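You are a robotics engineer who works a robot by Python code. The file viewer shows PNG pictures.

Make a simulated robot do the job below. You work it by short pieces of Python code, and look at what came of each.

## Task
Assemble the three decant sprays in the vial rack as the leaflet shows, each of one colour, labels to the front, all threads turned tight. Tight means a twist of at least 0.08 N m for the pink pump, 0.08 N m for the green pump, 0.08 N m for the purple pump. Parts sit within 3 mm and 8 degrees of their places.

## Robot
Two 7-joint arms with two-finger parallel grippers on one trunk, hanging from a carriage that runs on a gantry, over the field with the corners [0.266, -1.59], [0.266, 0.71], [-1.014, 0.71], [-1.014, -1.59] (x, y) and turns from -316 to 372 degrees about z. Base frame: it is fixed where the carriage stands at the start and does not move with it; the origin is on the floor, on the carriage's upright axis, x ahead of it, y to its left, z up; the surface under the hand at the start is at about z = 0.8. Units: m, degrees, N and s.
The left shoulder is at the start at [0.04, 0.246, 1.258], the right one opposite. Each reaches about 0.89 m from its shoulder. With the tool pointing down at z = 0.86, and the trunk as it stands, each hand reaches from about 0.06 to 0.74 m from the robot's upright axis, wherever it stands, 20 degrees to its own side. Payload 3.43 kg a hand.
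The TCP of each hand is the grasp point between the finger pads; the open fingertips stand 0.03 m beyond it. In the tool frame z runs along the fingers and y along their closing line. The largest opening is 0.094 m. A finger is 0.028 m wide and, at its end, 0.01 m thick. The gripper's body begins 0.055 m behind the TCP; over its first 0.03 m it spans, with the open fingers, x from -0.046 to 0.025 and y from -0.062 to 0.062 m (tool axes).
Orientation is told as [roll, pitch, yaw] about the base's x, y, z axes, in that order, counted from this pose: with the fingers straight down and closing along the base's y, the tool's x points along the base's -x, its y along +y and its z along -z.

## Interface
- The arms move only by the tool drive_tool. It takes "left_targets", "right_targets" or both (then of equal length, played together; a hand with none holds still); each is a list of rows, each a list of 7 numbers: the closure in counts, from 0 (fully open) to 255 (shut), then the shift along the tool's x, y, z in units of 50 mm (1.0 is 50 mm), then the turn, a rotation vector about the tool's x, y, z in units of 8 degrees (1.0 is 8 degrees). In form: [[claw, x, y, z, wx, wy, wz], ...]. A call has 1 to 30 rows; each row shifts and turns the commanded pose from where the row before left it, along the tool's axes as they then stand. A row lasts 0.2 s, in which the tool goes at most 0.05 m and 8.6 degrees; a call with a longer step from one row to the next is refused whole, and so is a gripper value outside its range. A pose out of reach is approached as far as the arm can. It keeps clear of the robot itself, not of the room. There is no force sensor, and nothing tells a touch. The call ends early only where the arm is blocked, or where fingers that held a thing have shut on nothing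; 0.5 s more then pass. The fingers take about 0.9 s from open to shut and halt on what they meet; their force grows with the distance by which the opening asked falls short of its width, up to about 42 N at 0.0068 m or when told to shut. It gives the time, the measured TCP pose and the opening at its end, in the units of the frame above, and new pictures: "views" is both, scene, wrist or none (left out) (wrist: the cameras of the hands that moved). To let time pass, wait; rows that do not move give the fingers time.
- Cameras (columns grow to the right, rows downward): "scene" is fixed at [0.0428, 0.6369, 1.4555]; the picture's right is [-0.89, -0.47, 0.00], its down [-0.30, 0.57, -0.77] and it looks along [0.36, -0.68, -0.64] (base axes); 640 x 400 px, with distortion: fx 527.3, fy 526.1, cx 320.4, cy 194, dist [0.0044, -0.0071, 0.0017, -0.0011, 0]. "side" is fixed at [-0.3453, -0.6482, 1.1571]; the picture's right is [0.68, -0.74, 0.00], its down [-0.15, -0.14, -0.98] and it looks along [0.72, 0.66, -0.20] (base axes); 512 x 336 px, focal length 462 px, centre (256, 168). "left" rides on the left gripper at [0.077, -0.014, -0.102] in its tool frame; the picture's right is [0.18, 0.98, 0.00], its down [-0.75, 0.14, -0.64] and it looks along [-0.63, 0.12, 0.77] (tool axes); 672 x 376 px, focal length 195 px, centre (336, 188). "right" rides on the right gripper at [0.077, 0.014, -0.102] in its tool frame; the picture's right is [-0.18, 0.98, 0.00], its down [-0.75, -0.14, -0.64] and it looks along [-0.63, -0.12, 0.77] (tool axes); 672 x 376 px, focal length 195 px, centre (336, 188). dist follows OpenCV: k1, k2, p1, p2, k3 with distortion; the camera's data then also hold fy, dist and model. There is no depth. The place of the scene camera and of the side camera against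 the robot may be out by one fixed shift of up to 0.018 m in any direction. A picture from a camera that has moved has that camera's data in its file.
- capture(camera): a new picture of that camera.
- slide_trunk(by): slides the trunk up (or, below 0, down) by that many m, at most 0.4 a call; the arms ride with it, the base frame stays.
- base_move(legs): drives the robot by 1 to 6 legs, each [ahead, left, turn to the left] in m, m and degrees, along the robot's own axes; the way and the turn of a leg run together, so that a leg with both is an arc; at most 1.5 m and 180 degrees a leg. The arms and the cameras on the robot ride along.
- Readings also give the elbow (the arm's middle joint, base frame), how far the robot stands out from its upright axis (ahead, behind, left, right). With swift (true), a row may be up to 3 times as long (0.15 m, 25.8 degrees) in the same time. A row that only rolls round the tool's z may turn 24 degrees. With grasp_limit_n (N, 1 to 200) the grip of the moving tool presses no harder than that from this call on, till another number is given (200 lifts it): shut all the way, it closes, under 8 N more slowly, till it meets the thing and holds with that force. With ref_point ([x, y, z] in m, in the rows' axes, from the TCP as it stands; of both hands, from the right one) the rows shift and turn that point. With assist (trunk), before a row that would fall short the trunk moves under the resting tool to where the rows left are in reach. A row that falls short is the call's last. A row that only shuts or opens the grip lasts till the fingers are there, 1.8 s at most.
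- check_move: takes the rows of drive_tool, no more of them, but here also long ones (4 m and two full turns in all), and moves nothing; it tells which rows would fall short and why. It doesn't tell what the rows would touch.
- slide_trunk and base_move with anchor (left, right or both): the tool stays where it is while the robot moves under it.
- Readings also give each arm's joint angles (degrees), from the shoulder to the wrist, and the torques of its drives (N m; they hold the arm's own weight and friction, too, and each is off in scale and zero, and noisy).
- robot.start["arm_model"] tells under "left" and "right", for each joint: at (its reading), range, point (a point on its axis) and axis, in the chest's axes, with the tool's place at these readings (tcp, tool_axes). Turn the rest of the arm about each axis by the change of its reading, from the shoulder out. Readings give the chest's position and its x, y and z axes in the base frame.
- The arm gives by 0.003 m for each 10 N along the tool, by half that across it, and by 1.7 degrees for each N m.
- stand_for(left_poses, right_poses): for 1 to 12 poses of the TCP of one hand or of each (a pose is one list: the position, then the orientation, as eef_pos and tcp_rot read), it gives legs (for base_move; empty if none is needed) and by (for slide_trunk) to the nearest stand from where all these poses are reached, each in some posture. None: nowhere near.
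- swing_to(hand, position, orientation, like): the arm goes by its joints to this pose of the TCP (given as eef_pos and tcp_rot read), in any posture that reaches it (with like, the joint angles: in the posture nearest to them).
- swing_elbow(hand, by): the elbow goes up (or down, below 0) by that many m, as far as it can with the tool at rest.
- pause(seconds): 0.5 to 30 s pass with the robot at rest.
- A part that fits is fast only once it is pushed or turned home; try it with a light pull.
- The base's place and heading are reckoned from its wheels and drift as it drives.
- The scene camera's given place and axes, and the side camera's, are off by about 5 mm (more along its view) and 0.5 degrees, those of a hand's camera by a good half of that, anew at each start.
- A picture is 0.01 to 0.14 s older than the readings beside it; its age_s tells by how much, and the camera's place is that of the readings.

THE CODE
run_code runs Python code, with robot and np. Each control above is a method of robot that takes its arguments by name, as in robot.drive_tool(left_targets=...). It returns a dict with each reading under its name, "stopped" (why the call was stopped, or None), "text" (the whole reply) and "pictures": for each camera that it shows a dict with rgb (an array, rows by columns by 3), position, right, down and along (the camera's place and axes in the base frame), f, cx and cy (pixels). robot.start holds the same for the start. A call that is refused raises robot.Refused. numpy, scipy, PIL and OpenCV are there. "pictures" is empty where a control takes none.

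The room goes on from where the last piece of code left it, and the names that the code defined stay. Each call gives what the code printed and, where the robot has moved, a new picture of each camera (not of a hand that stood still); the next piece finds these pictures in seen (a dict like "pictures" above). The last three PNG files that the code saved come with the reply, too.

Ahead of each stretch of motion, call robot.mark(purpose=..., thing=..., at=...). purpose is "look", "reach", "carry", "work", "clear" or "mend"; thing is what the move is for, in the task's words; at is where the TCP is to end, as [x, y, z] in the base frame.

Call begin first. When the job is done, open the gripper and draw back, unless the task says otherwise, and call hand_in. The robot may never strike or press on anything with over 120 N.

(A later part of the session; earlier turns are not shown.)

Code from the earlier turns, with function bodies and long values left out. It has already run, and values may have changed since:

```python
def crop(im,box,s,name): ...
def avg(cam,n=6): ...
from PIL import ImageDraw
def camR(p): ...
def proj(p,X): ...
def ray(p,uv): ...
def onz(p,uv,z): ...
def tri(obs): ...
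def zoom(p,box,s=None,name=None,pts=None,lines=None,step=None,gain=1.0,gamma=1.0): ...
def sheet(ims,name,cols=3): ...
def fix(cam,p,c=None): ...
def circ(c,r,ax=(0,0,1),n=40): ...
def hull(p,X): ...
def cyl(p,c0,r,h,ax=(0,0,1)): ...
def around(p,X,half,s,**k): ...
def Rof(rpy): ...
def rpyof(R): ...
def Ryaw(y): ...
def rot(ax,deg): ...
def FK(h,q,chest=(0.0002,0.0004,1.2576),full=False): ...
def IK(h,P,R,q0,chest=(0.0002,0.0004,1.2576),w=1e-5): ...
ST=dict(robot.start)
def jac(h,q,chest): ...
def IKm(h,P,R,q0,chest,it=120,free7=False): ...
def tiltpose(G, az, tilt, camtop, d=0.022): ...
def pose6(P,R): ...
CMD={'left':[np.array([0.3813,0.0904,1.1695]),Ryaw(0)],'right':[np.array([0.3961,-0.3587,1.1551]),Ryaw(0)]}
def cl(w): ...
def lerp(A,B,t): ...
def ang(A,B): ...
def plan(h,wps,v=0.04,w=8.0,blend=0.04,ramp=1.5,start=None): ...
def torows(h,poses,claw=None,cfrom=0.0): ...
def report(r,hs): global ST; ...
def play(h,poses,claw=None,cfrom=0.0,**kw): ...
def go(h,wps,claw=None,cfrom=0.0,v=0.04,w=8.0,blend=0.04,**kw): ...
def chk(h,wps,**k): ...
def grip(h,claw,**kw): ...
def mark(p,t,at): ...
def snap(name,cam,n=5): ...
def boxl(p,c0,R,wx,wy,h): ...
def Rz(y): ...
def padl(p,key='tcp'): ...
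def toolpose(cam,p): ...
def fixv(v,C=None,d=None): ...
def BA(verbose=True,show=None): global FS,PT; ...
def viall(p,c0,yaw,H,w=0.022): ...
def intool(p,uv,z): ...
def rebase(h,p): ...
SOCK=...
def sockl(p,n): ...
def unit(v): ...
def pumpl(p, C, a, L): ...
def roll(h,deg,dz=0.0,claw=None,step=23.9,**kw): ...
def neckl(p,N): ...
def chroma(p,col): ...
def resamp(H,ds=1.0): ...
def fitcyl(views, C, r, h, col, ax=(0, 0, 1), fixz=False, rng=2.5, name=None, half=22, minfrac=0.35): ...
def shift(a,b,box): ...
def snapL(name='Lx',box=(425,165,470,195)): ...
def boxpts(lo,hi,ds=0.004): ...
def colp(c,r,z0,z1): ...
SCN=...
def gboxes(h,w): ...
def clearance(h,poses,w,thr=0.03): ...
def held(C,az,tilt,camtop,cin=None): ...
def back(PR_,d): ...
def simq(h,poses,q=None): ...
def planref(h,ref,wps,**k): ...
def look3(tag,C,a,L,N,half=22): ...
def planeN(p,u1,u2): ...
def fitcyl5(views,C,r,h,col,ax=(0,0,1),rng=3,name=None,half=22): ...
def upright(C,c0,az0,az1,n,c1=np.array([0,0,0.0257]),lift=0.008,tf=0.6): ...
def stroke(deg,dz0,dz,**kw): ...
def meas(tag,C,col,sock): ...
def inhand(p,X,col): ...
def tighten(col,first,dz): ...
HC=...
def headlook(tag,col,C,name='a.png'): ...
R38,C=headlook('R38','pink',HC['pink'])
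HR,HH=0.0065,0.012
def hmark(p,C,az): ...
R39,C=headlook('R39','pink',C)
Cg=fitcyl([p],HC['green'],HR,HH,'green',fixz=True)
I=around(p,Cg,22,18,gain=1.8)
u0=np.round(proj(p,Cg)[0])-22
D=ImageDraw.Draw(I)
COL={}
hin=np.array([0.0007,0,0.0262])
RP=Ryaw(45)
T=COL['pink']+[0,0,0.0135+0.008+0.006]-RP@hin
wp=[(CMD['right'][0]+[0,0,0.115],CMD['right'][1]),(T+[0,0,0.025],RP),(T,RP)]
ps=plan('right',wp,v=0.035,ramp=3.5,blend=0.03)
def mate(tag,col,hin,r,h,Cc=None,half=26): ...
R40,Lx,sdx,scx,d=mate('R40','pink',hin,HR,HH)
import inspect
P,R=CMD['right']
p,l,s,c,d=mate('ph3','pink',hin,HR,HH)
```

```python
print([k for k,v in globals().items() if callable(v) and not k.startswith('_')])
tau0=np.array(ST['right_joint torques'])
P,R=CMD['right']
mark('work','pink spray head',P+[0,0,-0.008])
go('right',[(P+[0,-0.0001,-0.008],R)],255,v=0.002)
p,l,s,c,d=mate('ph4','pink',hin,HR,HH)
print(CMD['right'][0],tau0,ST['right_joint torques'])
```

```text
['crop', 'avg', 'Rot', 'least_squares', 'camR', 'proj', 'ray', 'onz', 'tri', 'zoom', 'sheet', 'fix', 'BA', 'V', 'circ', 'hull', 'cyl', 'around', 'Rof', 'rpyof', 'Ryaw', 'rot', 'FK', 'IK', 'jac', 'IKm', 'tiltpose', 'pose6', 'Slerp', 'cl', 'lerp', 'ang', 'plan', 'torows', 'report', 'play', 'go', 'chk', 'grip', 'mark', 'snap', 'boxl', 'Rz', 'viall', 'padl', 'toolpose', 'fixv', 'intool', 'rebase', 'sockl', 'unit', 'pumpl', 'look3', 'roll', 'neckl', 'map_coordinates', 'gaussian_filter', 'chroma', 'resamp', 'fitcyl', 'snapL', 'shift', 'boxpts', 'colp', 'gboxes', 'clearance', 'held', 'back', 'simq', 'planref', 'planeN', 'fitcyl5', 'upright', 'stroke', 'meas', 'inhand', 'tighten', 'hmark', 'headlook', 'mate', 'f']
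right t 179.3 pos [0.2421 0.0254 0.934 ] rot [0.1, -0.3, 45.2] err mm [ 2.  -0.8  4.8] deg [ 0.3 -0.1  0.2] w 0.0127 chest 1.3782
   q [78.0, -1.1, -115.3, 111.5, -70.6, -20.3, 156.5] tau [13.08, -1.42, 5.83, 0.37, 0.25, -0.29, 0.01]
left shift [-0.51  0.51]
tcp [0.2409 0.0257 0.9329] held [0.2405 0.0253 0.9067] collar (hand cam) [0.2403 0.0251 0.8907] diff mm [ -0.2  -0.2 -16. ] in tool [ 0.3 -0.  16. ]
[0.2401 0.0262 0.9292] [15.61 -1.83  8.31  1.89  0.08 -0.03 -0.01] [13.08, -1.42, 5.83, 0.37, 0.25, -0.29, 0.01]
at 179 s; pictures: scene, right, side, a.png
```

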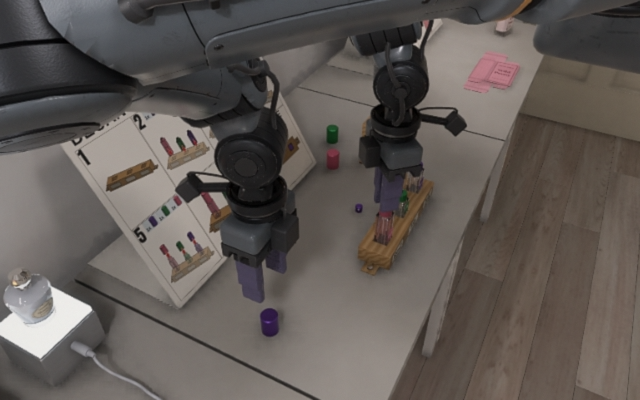

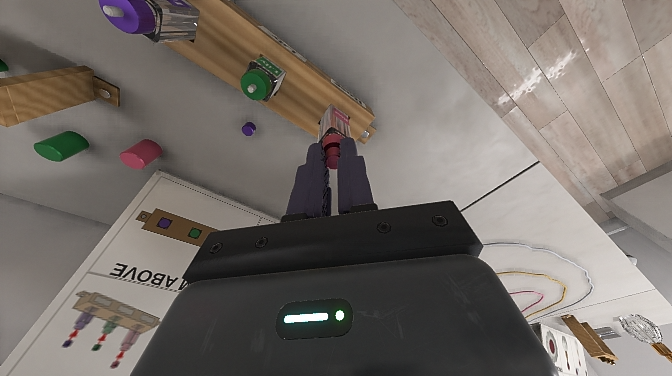

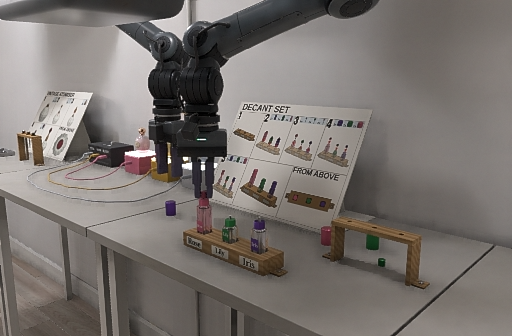

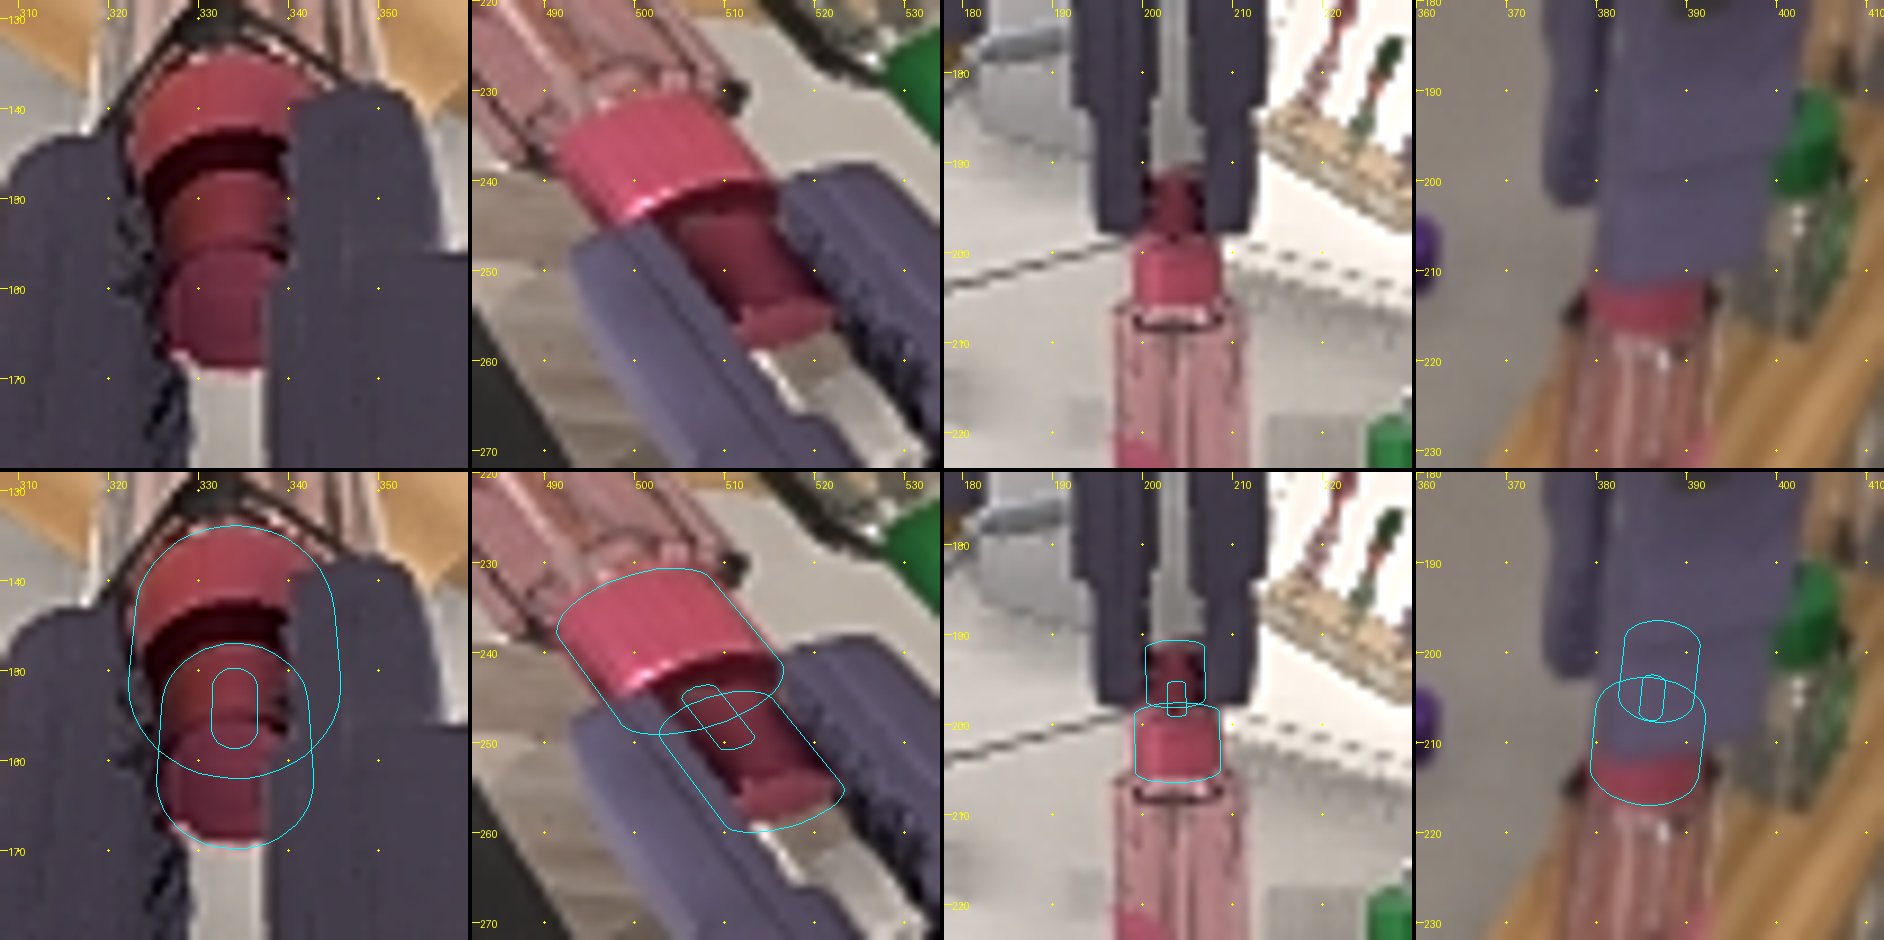

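```python
def force(h,t0):
    q=np.array(ST[h+'_joint angles']);ch=np.array(ST['chest position'])
    f0=FK(h,q)[0] if 'chest' not in inspect.signature(FK).parameters else FK(h,q,ch)[0]
    F=lambda q:(FK(h,q)[0] if 'chest' not in inspect.signature(FK).parameters else FK(h,q,ch)[0])
    J=np.array([(F(q+np.eye(7)[i]*0.01)-f0)/np.radians(0.01) for i in range(7)])
    return np.linalg.lstsq(J,np.array(ST[h+'_joint torques'])-t0,rcond=None)[0].round(1)
print(force('right',tau0))
P,R=CMD['right']
go('right',[(P+[0,0,-0.003],R)],255,v=0.002)
p,l,s,c,d=mate('ph5','pink',hin,HR,HH)
print(CMD['right'][0],force('right',tau0))
```

```text
[  0.4   1.7 -12.7]
right t 180.4 pos [0.2424 0.0258 0.9323] rot [0.2, -0.2, 45.4] err mm [ 2.3 -0.4  6.1] deg [0.3 0.  0.4] w 0.0128 chest 1.378
   q [77.9, -1.1, -115.4, 111.2, -70.5, -20.4, 156.1] tau [12.95, -0.93, 5.04, 0.43, 0.32, -0.41, 0.0]
left shift [-0.49  0.63]
tcp [0.2414 0.0268 0.9319] held [0.2409 0.0264 0.9057] collar (hand cam) [0.2405 0.026  0.8907] diff mm [ -0.4  -0.5 -15. ] in tool [ 0.6 -0.1 14.9]
[0.2401 0.0262 0.9262] [  0.6   0.8 -14. ]
at 180 s; pictures: scene, side, a.png
```

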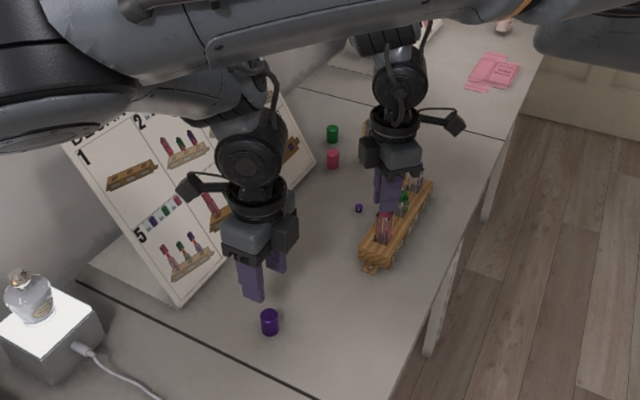

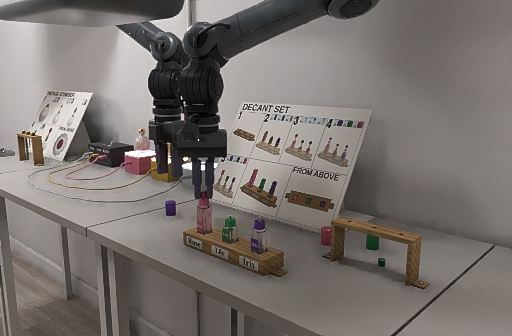

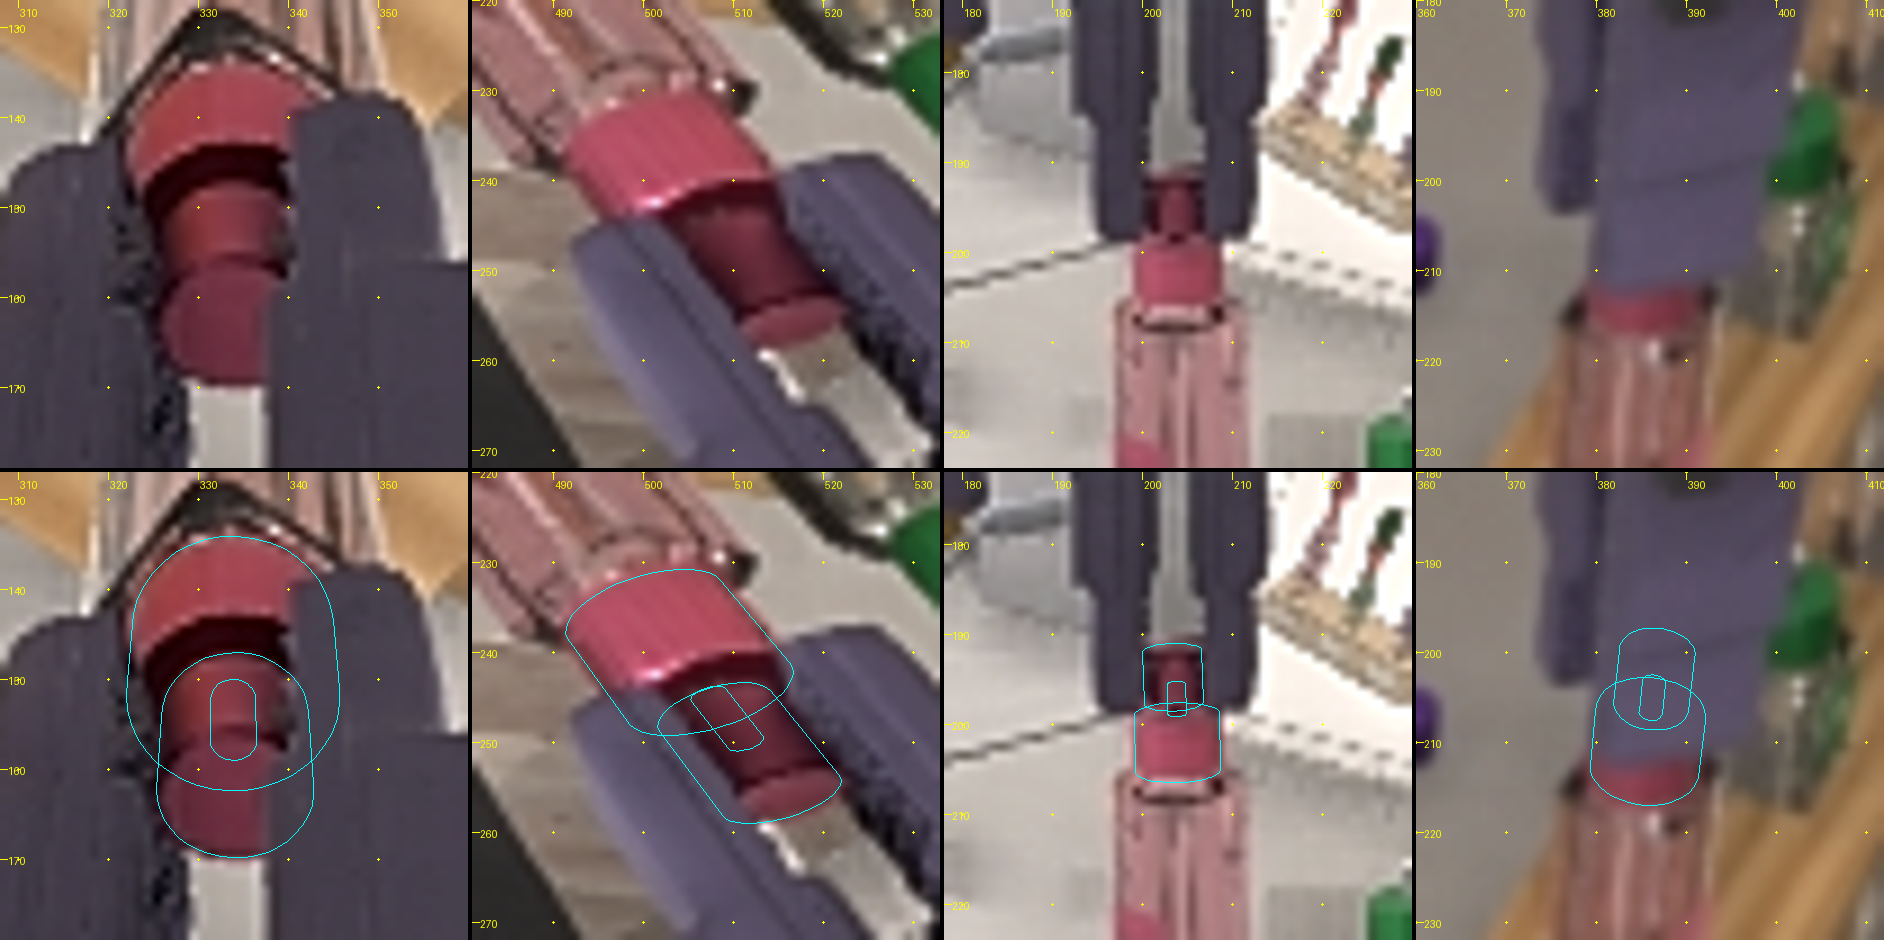

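```python
l5,s5,p5=l,s,p
P,R=CMD['right']
go('right',[(P+[0,0,-0.003],R)],255,v=0.002,grasp_limit_n=200)
p,l,s,c,d=mate('ph6','pink',hin,HR,HH)
print(CMD['right'][0],force('right',tau0))
X=COL['pink']+[0,0,0.008]
sheet([around(q,X,24,13,gain=1.6) for q in (l5,s5,p5,l,s,p)],'b.png',3)
```

```text
right t 181.1 pos [0.2428 0.0258 0.9313] rot [0.1, -0.3, 45.0] err mm [ 2.7 -0.4  8.1] deg [ 0.3 -0.1  0. ] w 0.0123 chest 1.3781
   q [77.7, -1.1, -115.4, 111.2, -70.5, -20.6, 156.5] tau [11.16, -1.3, 3.18, -0.27, 0.41, -0.31, -0.01]
left shift [-0.69  0.62]
tcp [0.2414 0.0261 0.9311] held [0.2409 0.0257 0.9049] collar (hand cam) [0.2405 0.0253 0.8907] diff mm [ -0.4  -0.4 -14.2] in tool [ 0.6 -0.  14.2]
[0.2401 0.0262 0.9232] [ -0.1   1.9 -22. ]
at 181 s; pictures: scene, side, a.png, b.png
```

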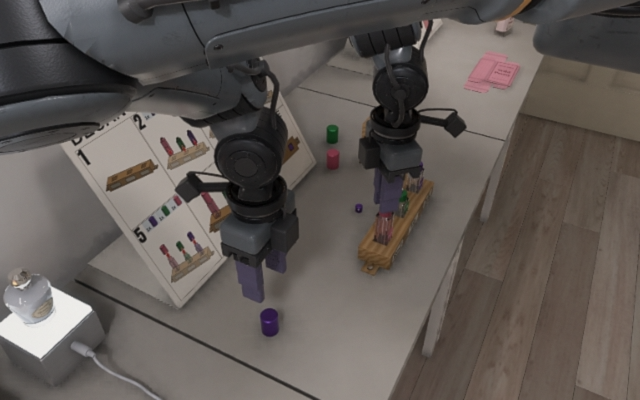

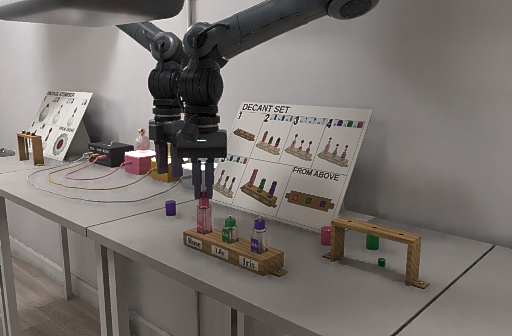

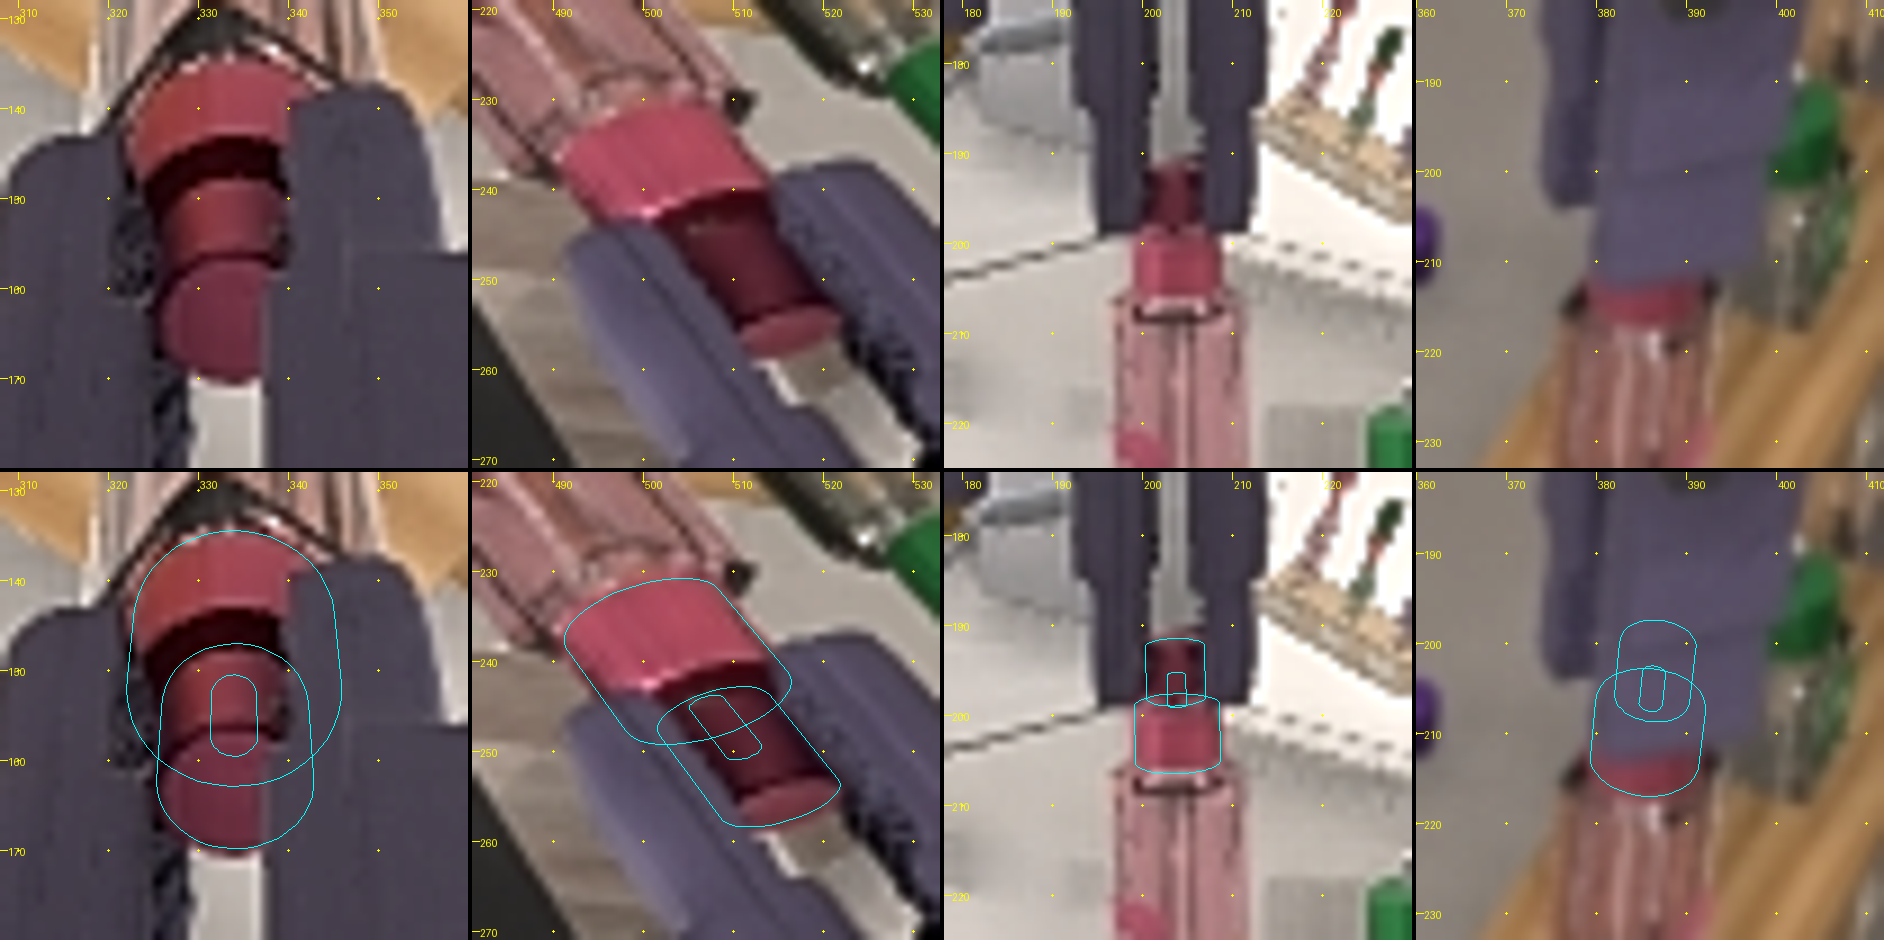

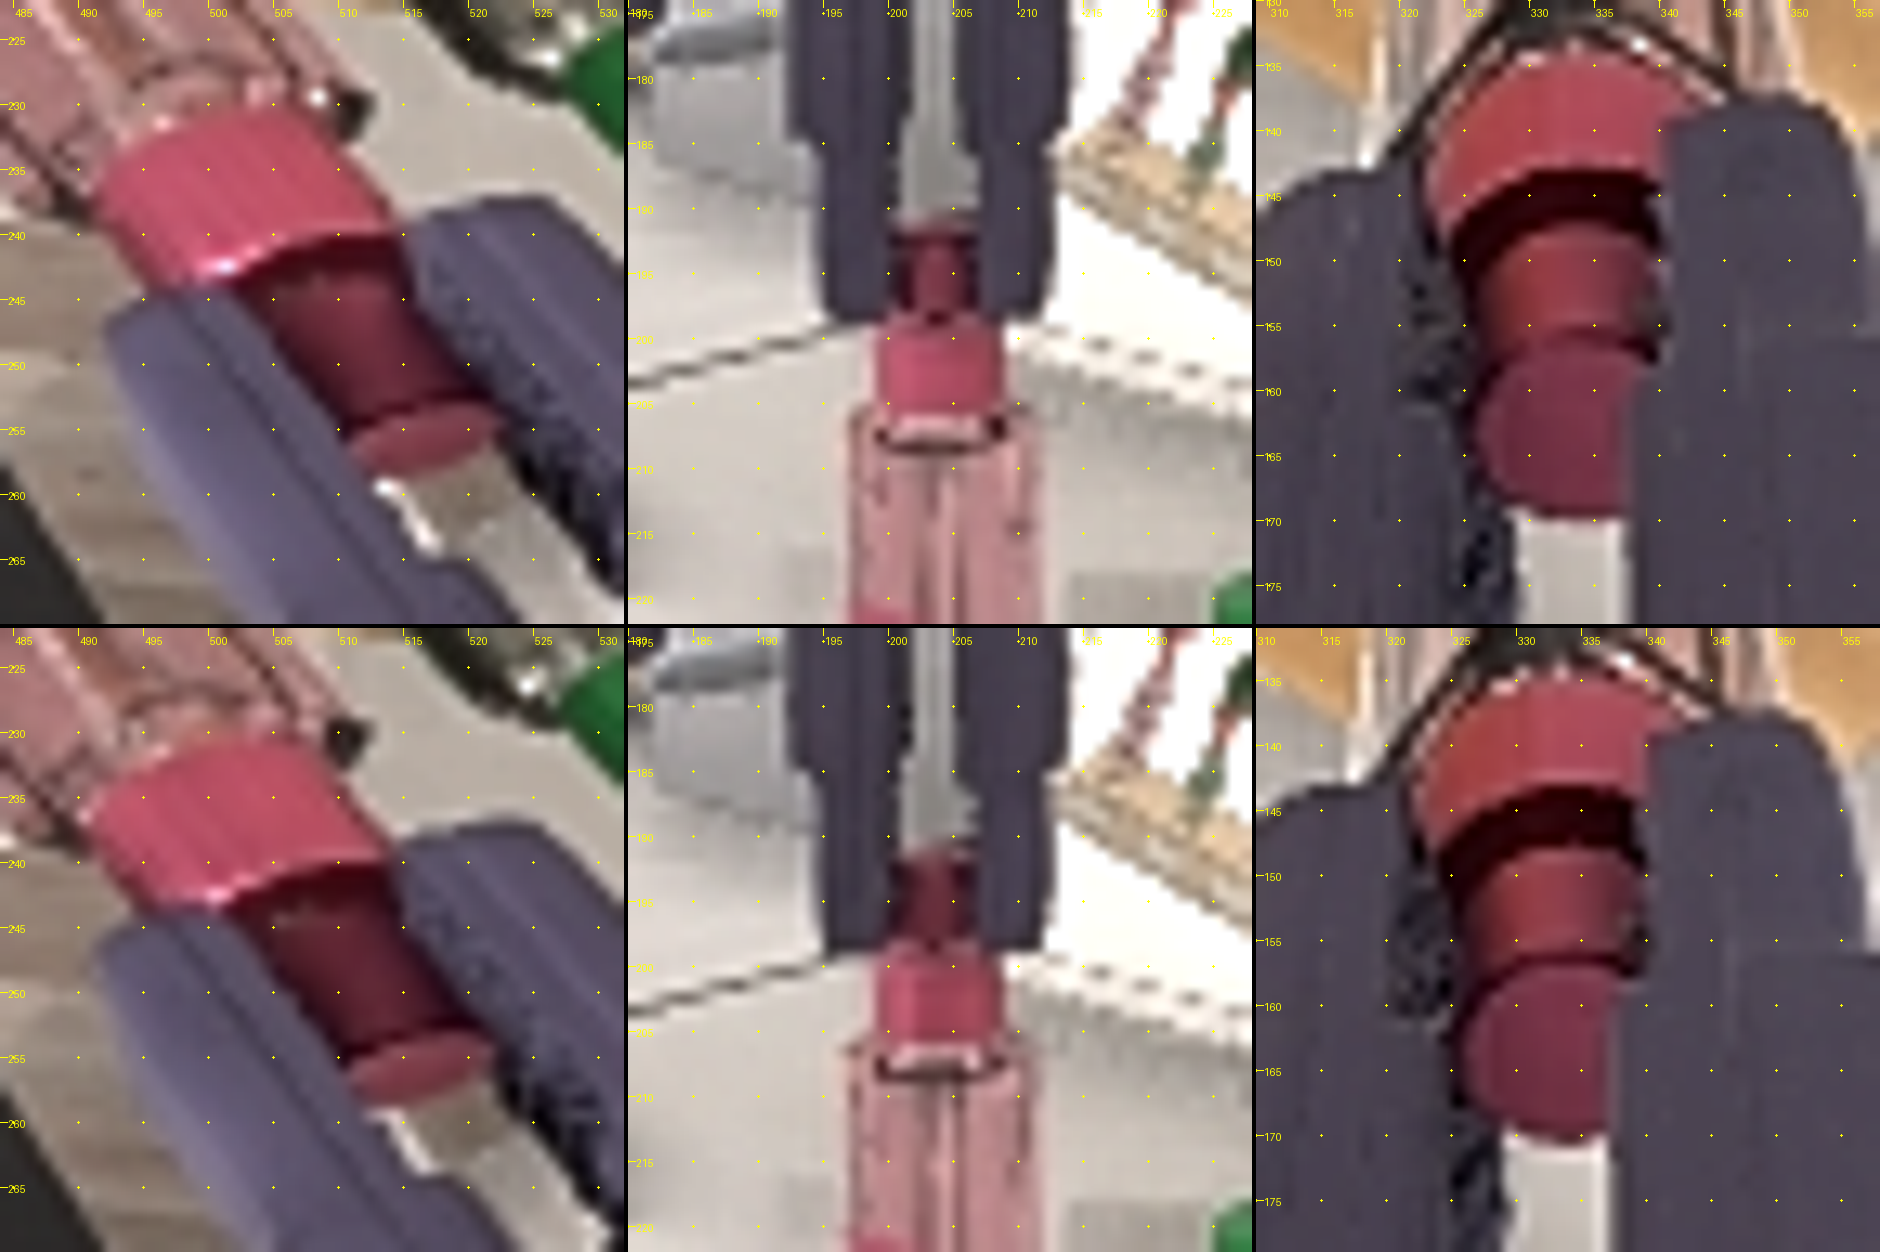

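```python
l6,s6,p6=l,s,p
P,R=CMD['right']
mark('work','pink spray head',[P[0],P[1],0.9355])
go('right',[([P[0]+0.0004,P[1],0.9355],R)],255,v=0.005)
p=snap('ph7','right',8);l=snapL();s=snap('sdx','side')
print(p['tcp'][0],force('right',tau0))
X=COL['pink']+[0,0,0.004]
sheet([around(q,X,26,12,gain=1.6) for q in (l6,s6,p6,l,s,p)],'b.png',3)
```

```text
right t 182.2 pos [0.2411 0.0254 0.9365] rot [0.1, -0.2, 44.9] err mm [ 0.6 -0.8  1. ] deg [ 0.2 -0.1 -0.1] w 0.0123 chest 1.3774
   q [78.1, -1.0, -114.9, 111.8, -71.1, -20.2, 157.1] tau [16.31, -1.06, 8.7, 2.41, -0.09, 0.04, 0.05]
left shift [-0.5   0.25]
[0.2402 0.0258 0.9357] [ 0.1 -1.9  3.8]
at 182 s; pictures: scene, right, side, b.png
```

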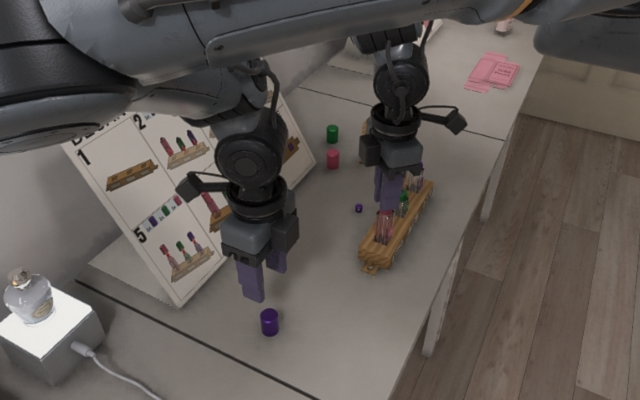

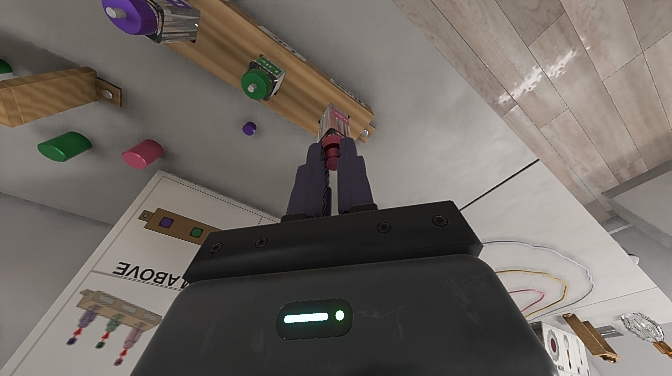

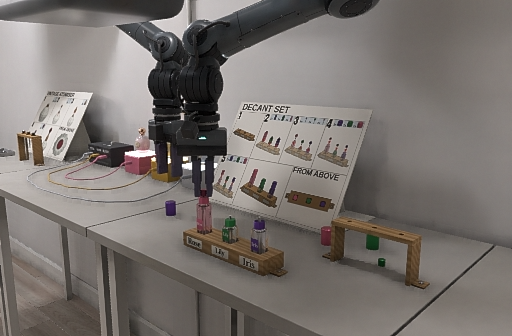

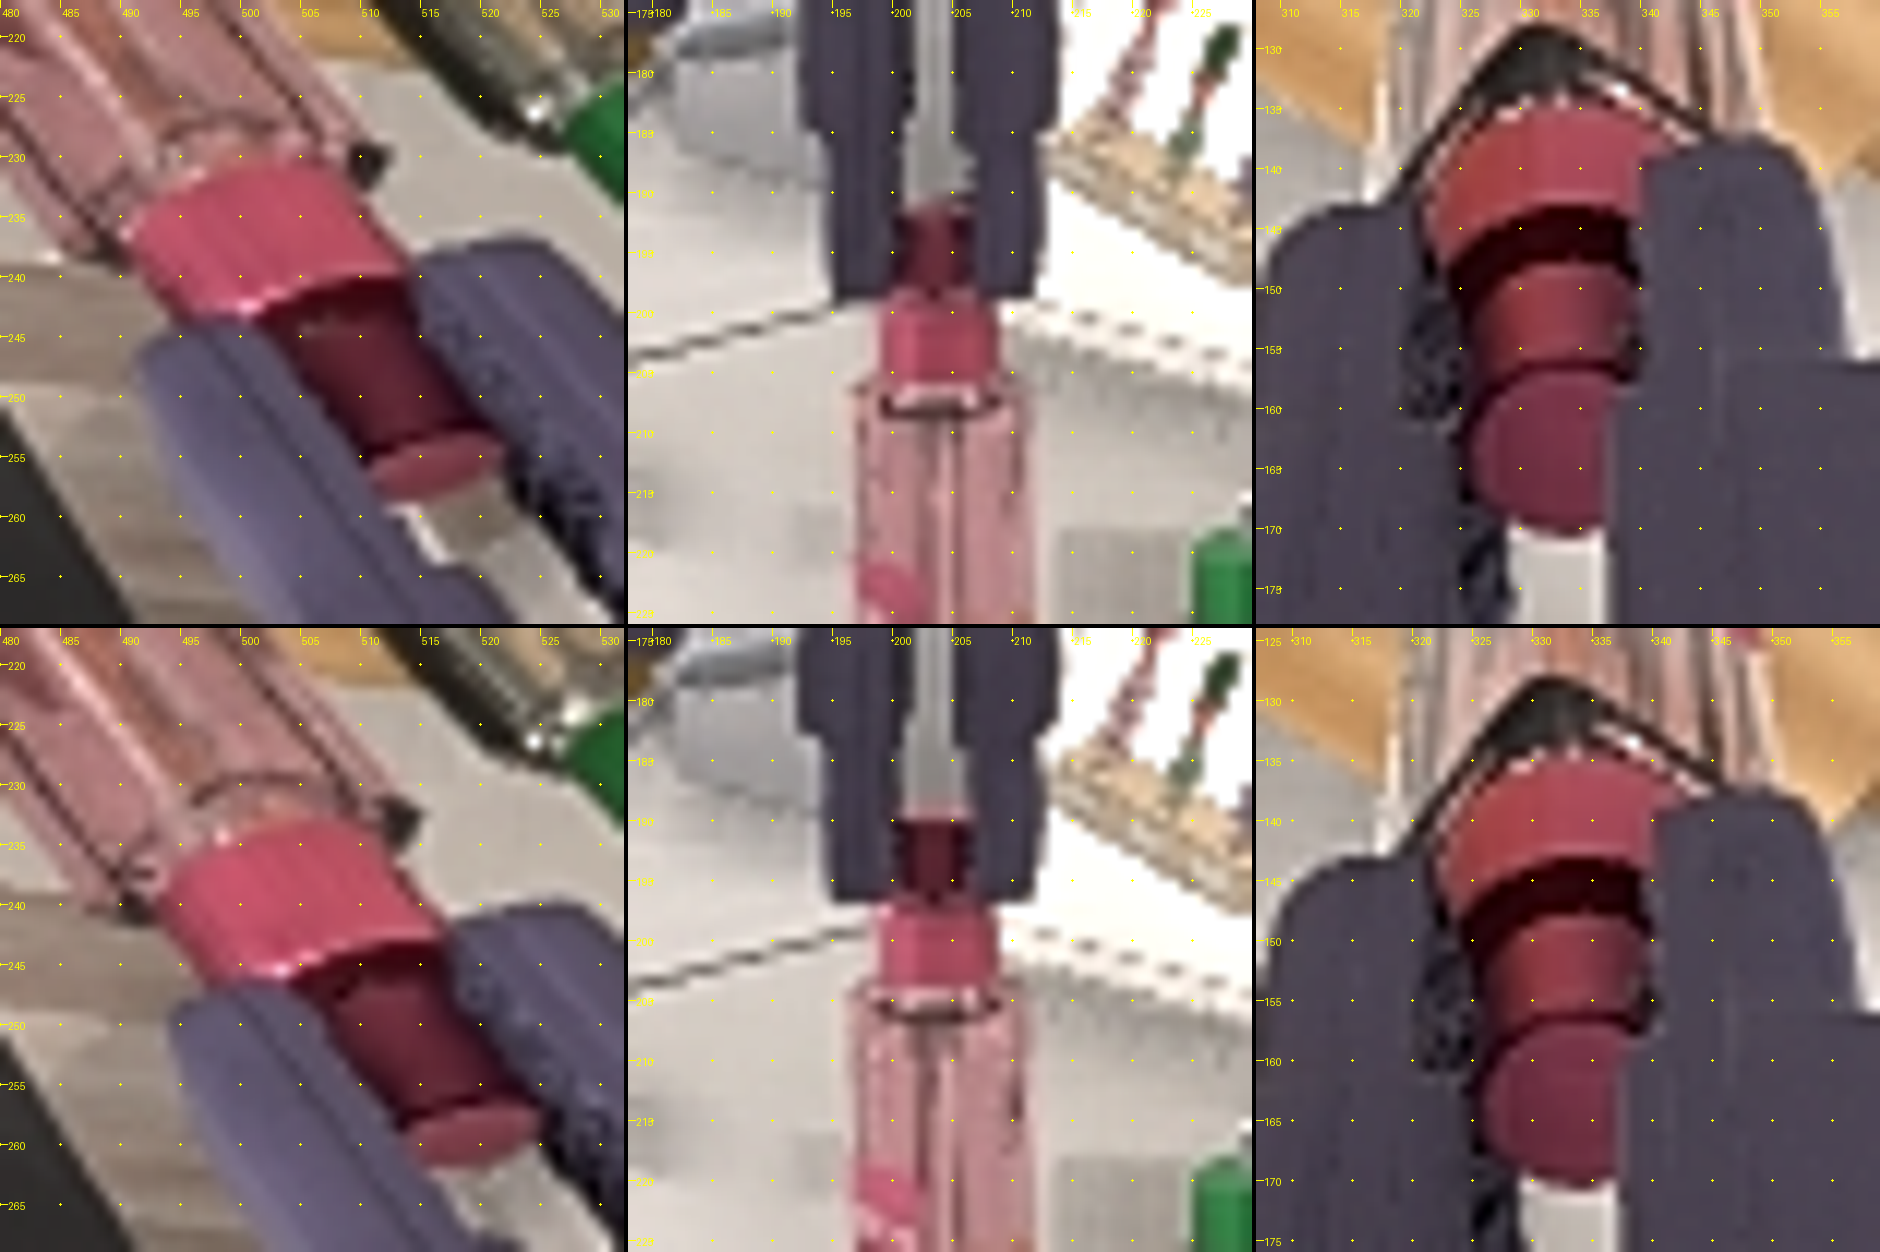

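```python
P,R=CMD['right']
mark('work','pink spray head',[P[0],P[1],0.9305])
go('right',[([P[0],P[1],0.9305],R)],255,v=0.004)
print(force('right',tau0))
P,R=CMD['right']
mark('clear','pink spray head',[P[0],P[1],0.965])
grip('right',cl(0.028))
print(list(SCN), HC)
wp=[([P[0],P[1],0.975],R),([0.405,-0.2865,0.955],Ryaw(180)),([0.405,-0.2865,0.875],Ryaw(180))]
ps=plan('right',wp,blend=0.025);clearance('right',ps,0.028);simq('right',ps)
p=snap('ph8','right',8);l=snapL();s=snap('sdx','side',10)
X=COL['pink']+[0,0,0.008]
sheet([around(q,X,26,12,gain=1.6) for q in (l,s,p)],'b.png',3)
```

```text
right t 183.2 pos [0.2411 0.0259 0.9299] rot [0.0, -0.2, 44.9] err mm [ 0.6 -0.3 -0.6] deg [ 0.1 -0.1 -0.1] w 0.0123 chest 1.3775
   q [77.6, -1.0, -115.3, 111.3, -70.7, -20.7, 156.6] tau [15.92, -1.93, 8.6, 2.66, -0.05, 0.03, 0.08]
[-0.8 -1.1  3.2]
right t 183.9 pos [0.241  0.0259 0.9301] rot [0.0, -0.4, 45.0] err mm [ 0.5 -0.3 -0.4] deg [ 0.3 -0.3 -0. ] w 0.0285 chest 1.3775
   q [77.7, -1.0, -115.3, 111.4, -70.7, -20.7, 156.6] tau [15.83, -1.37, 8.58, 2.03, -0.05, 0.02, 0.02]
['rack', 'stand', 'pinkv', 'greenv', 'purplev', 'pinkcap', 'greencap', 'purplecap', 'pinkhead', 'greenhead', 'purplehead', 'leaf'] {'pink': array([ 0.2875, -0.218 ,  0.805 ]), 'green': array([ 0.3961, -0.2869,  0.805 ]), 'purple': array([ 0.3168, -0.0509,  0.805 ])}
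21 rows; clearance mm {'stand': (5.0, 'fing+', 20), 'pinkv': (12.4, 'tip-', 0)}
q [  77.   48. -118.  100.  -54.  -14.  -41.] margins [13, 16, 19, 21, 22, 21, 21, 21, 21, 21, 22, 23, 23, 23, 23, 23, 23, 23, 26, 28, 29]
left shift [-0.27  0.38]
at 184 s; pictures: scene, right, side, b.png
```

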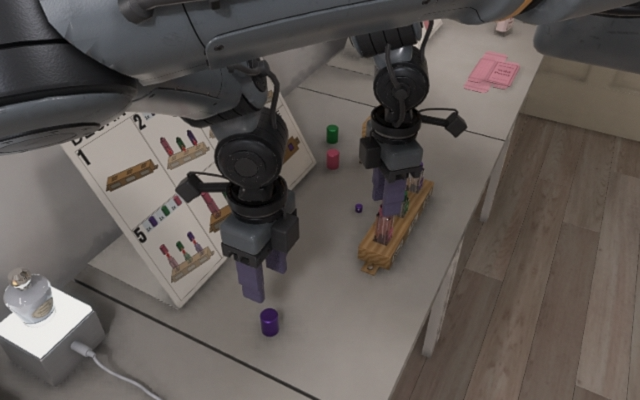

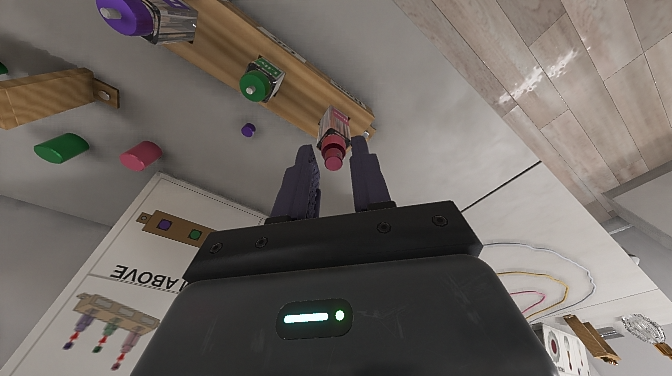

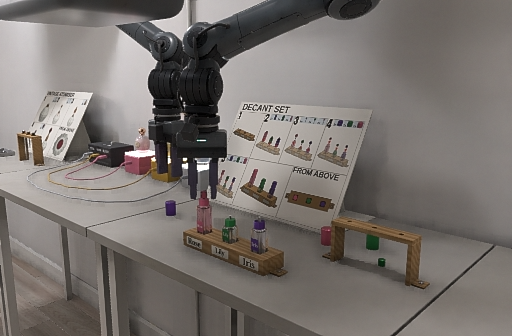

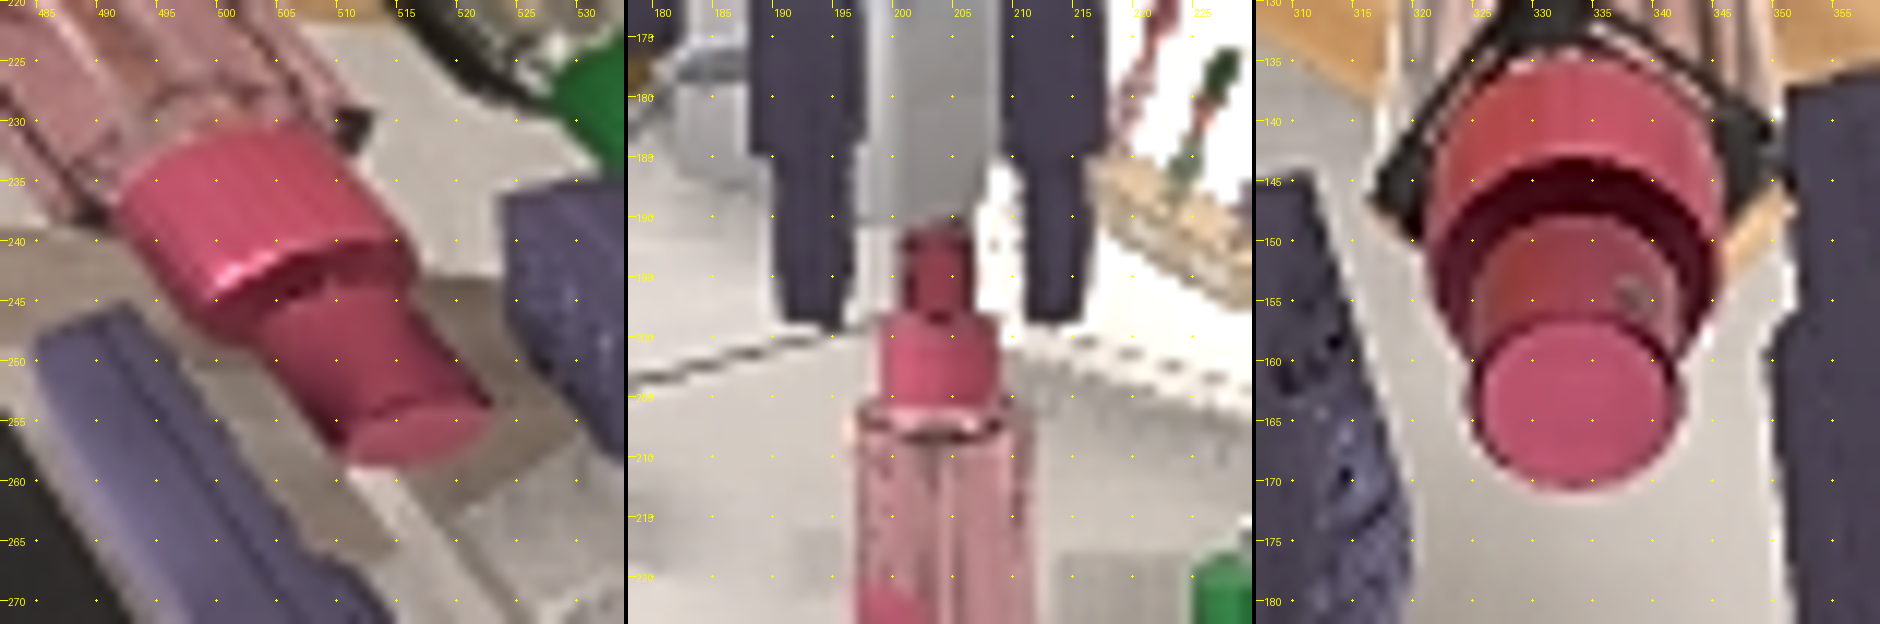

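```python
p,C=headlook('ph9','pink',np.array([0.240,0.0255,0.9045]))
```

```text
tcp [0.2402 0.0261 0.9303] head [0.2404 0.0257 0.9045] in tool [ 0.0003 -0.0005  0.0258]
at 184 s; pictures: a.png
```

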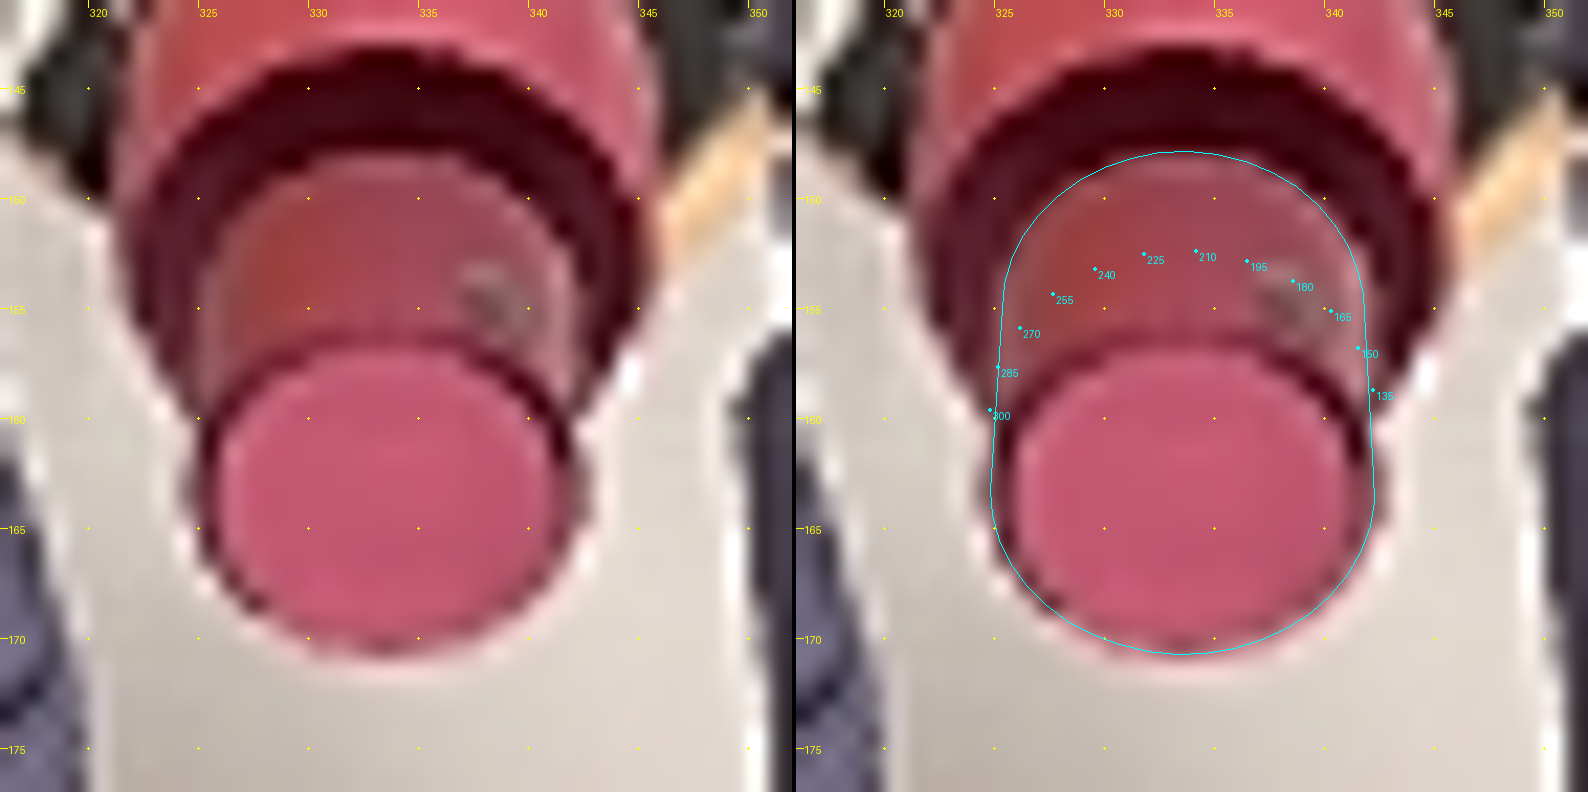

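```python
P,R=CMD['right']
SCN.pop('pinkhead',None)
wp=[([P[0],P[1],0.98],R),([0.408,-0.2865,0.96],Ryaw(180)),([0.408,-0.2865,0.868],Ryaw(180))]
ps=plan('right',wp,blend=0.028);clearance('right',ps,0.028)
mark('reach','green spray head',[0.404,-0.2865,0.832])
play('right',ps,cl(0.028))
p,C=headlook('gh1','green',HC['green'])
```

```text
21 rows; clearance mm {'stand': (8.0, 'fing+', 19), 'pinkv': (12.7, 'tip-', 0), 'greenhead': (29.0, 'tip+', 20)}
right t 188.6 pos [ 0.4086 -0.2859  0.8676] rot [0.2, -0.1, -179.8] err mm [ 0.6  0.6 -0.4] deg [-0.2  0.1  0.2] w 0.0285 chest 1.3775
   q [79.8, 45.6, -123.0, 98.4, -51.0, -12.6, -39.8] tau [18.79, 2.05, 7.5, 1.26, 0.1, -0.16, 0.09]
tcp [ 0.4084 -0.2868  0.8678] head [ 0.3965 -0.288   0.805 ] in tool [-0.0118  0.0008  0.0629]
at 189 s; pictures: scene, right, side, a.png
```

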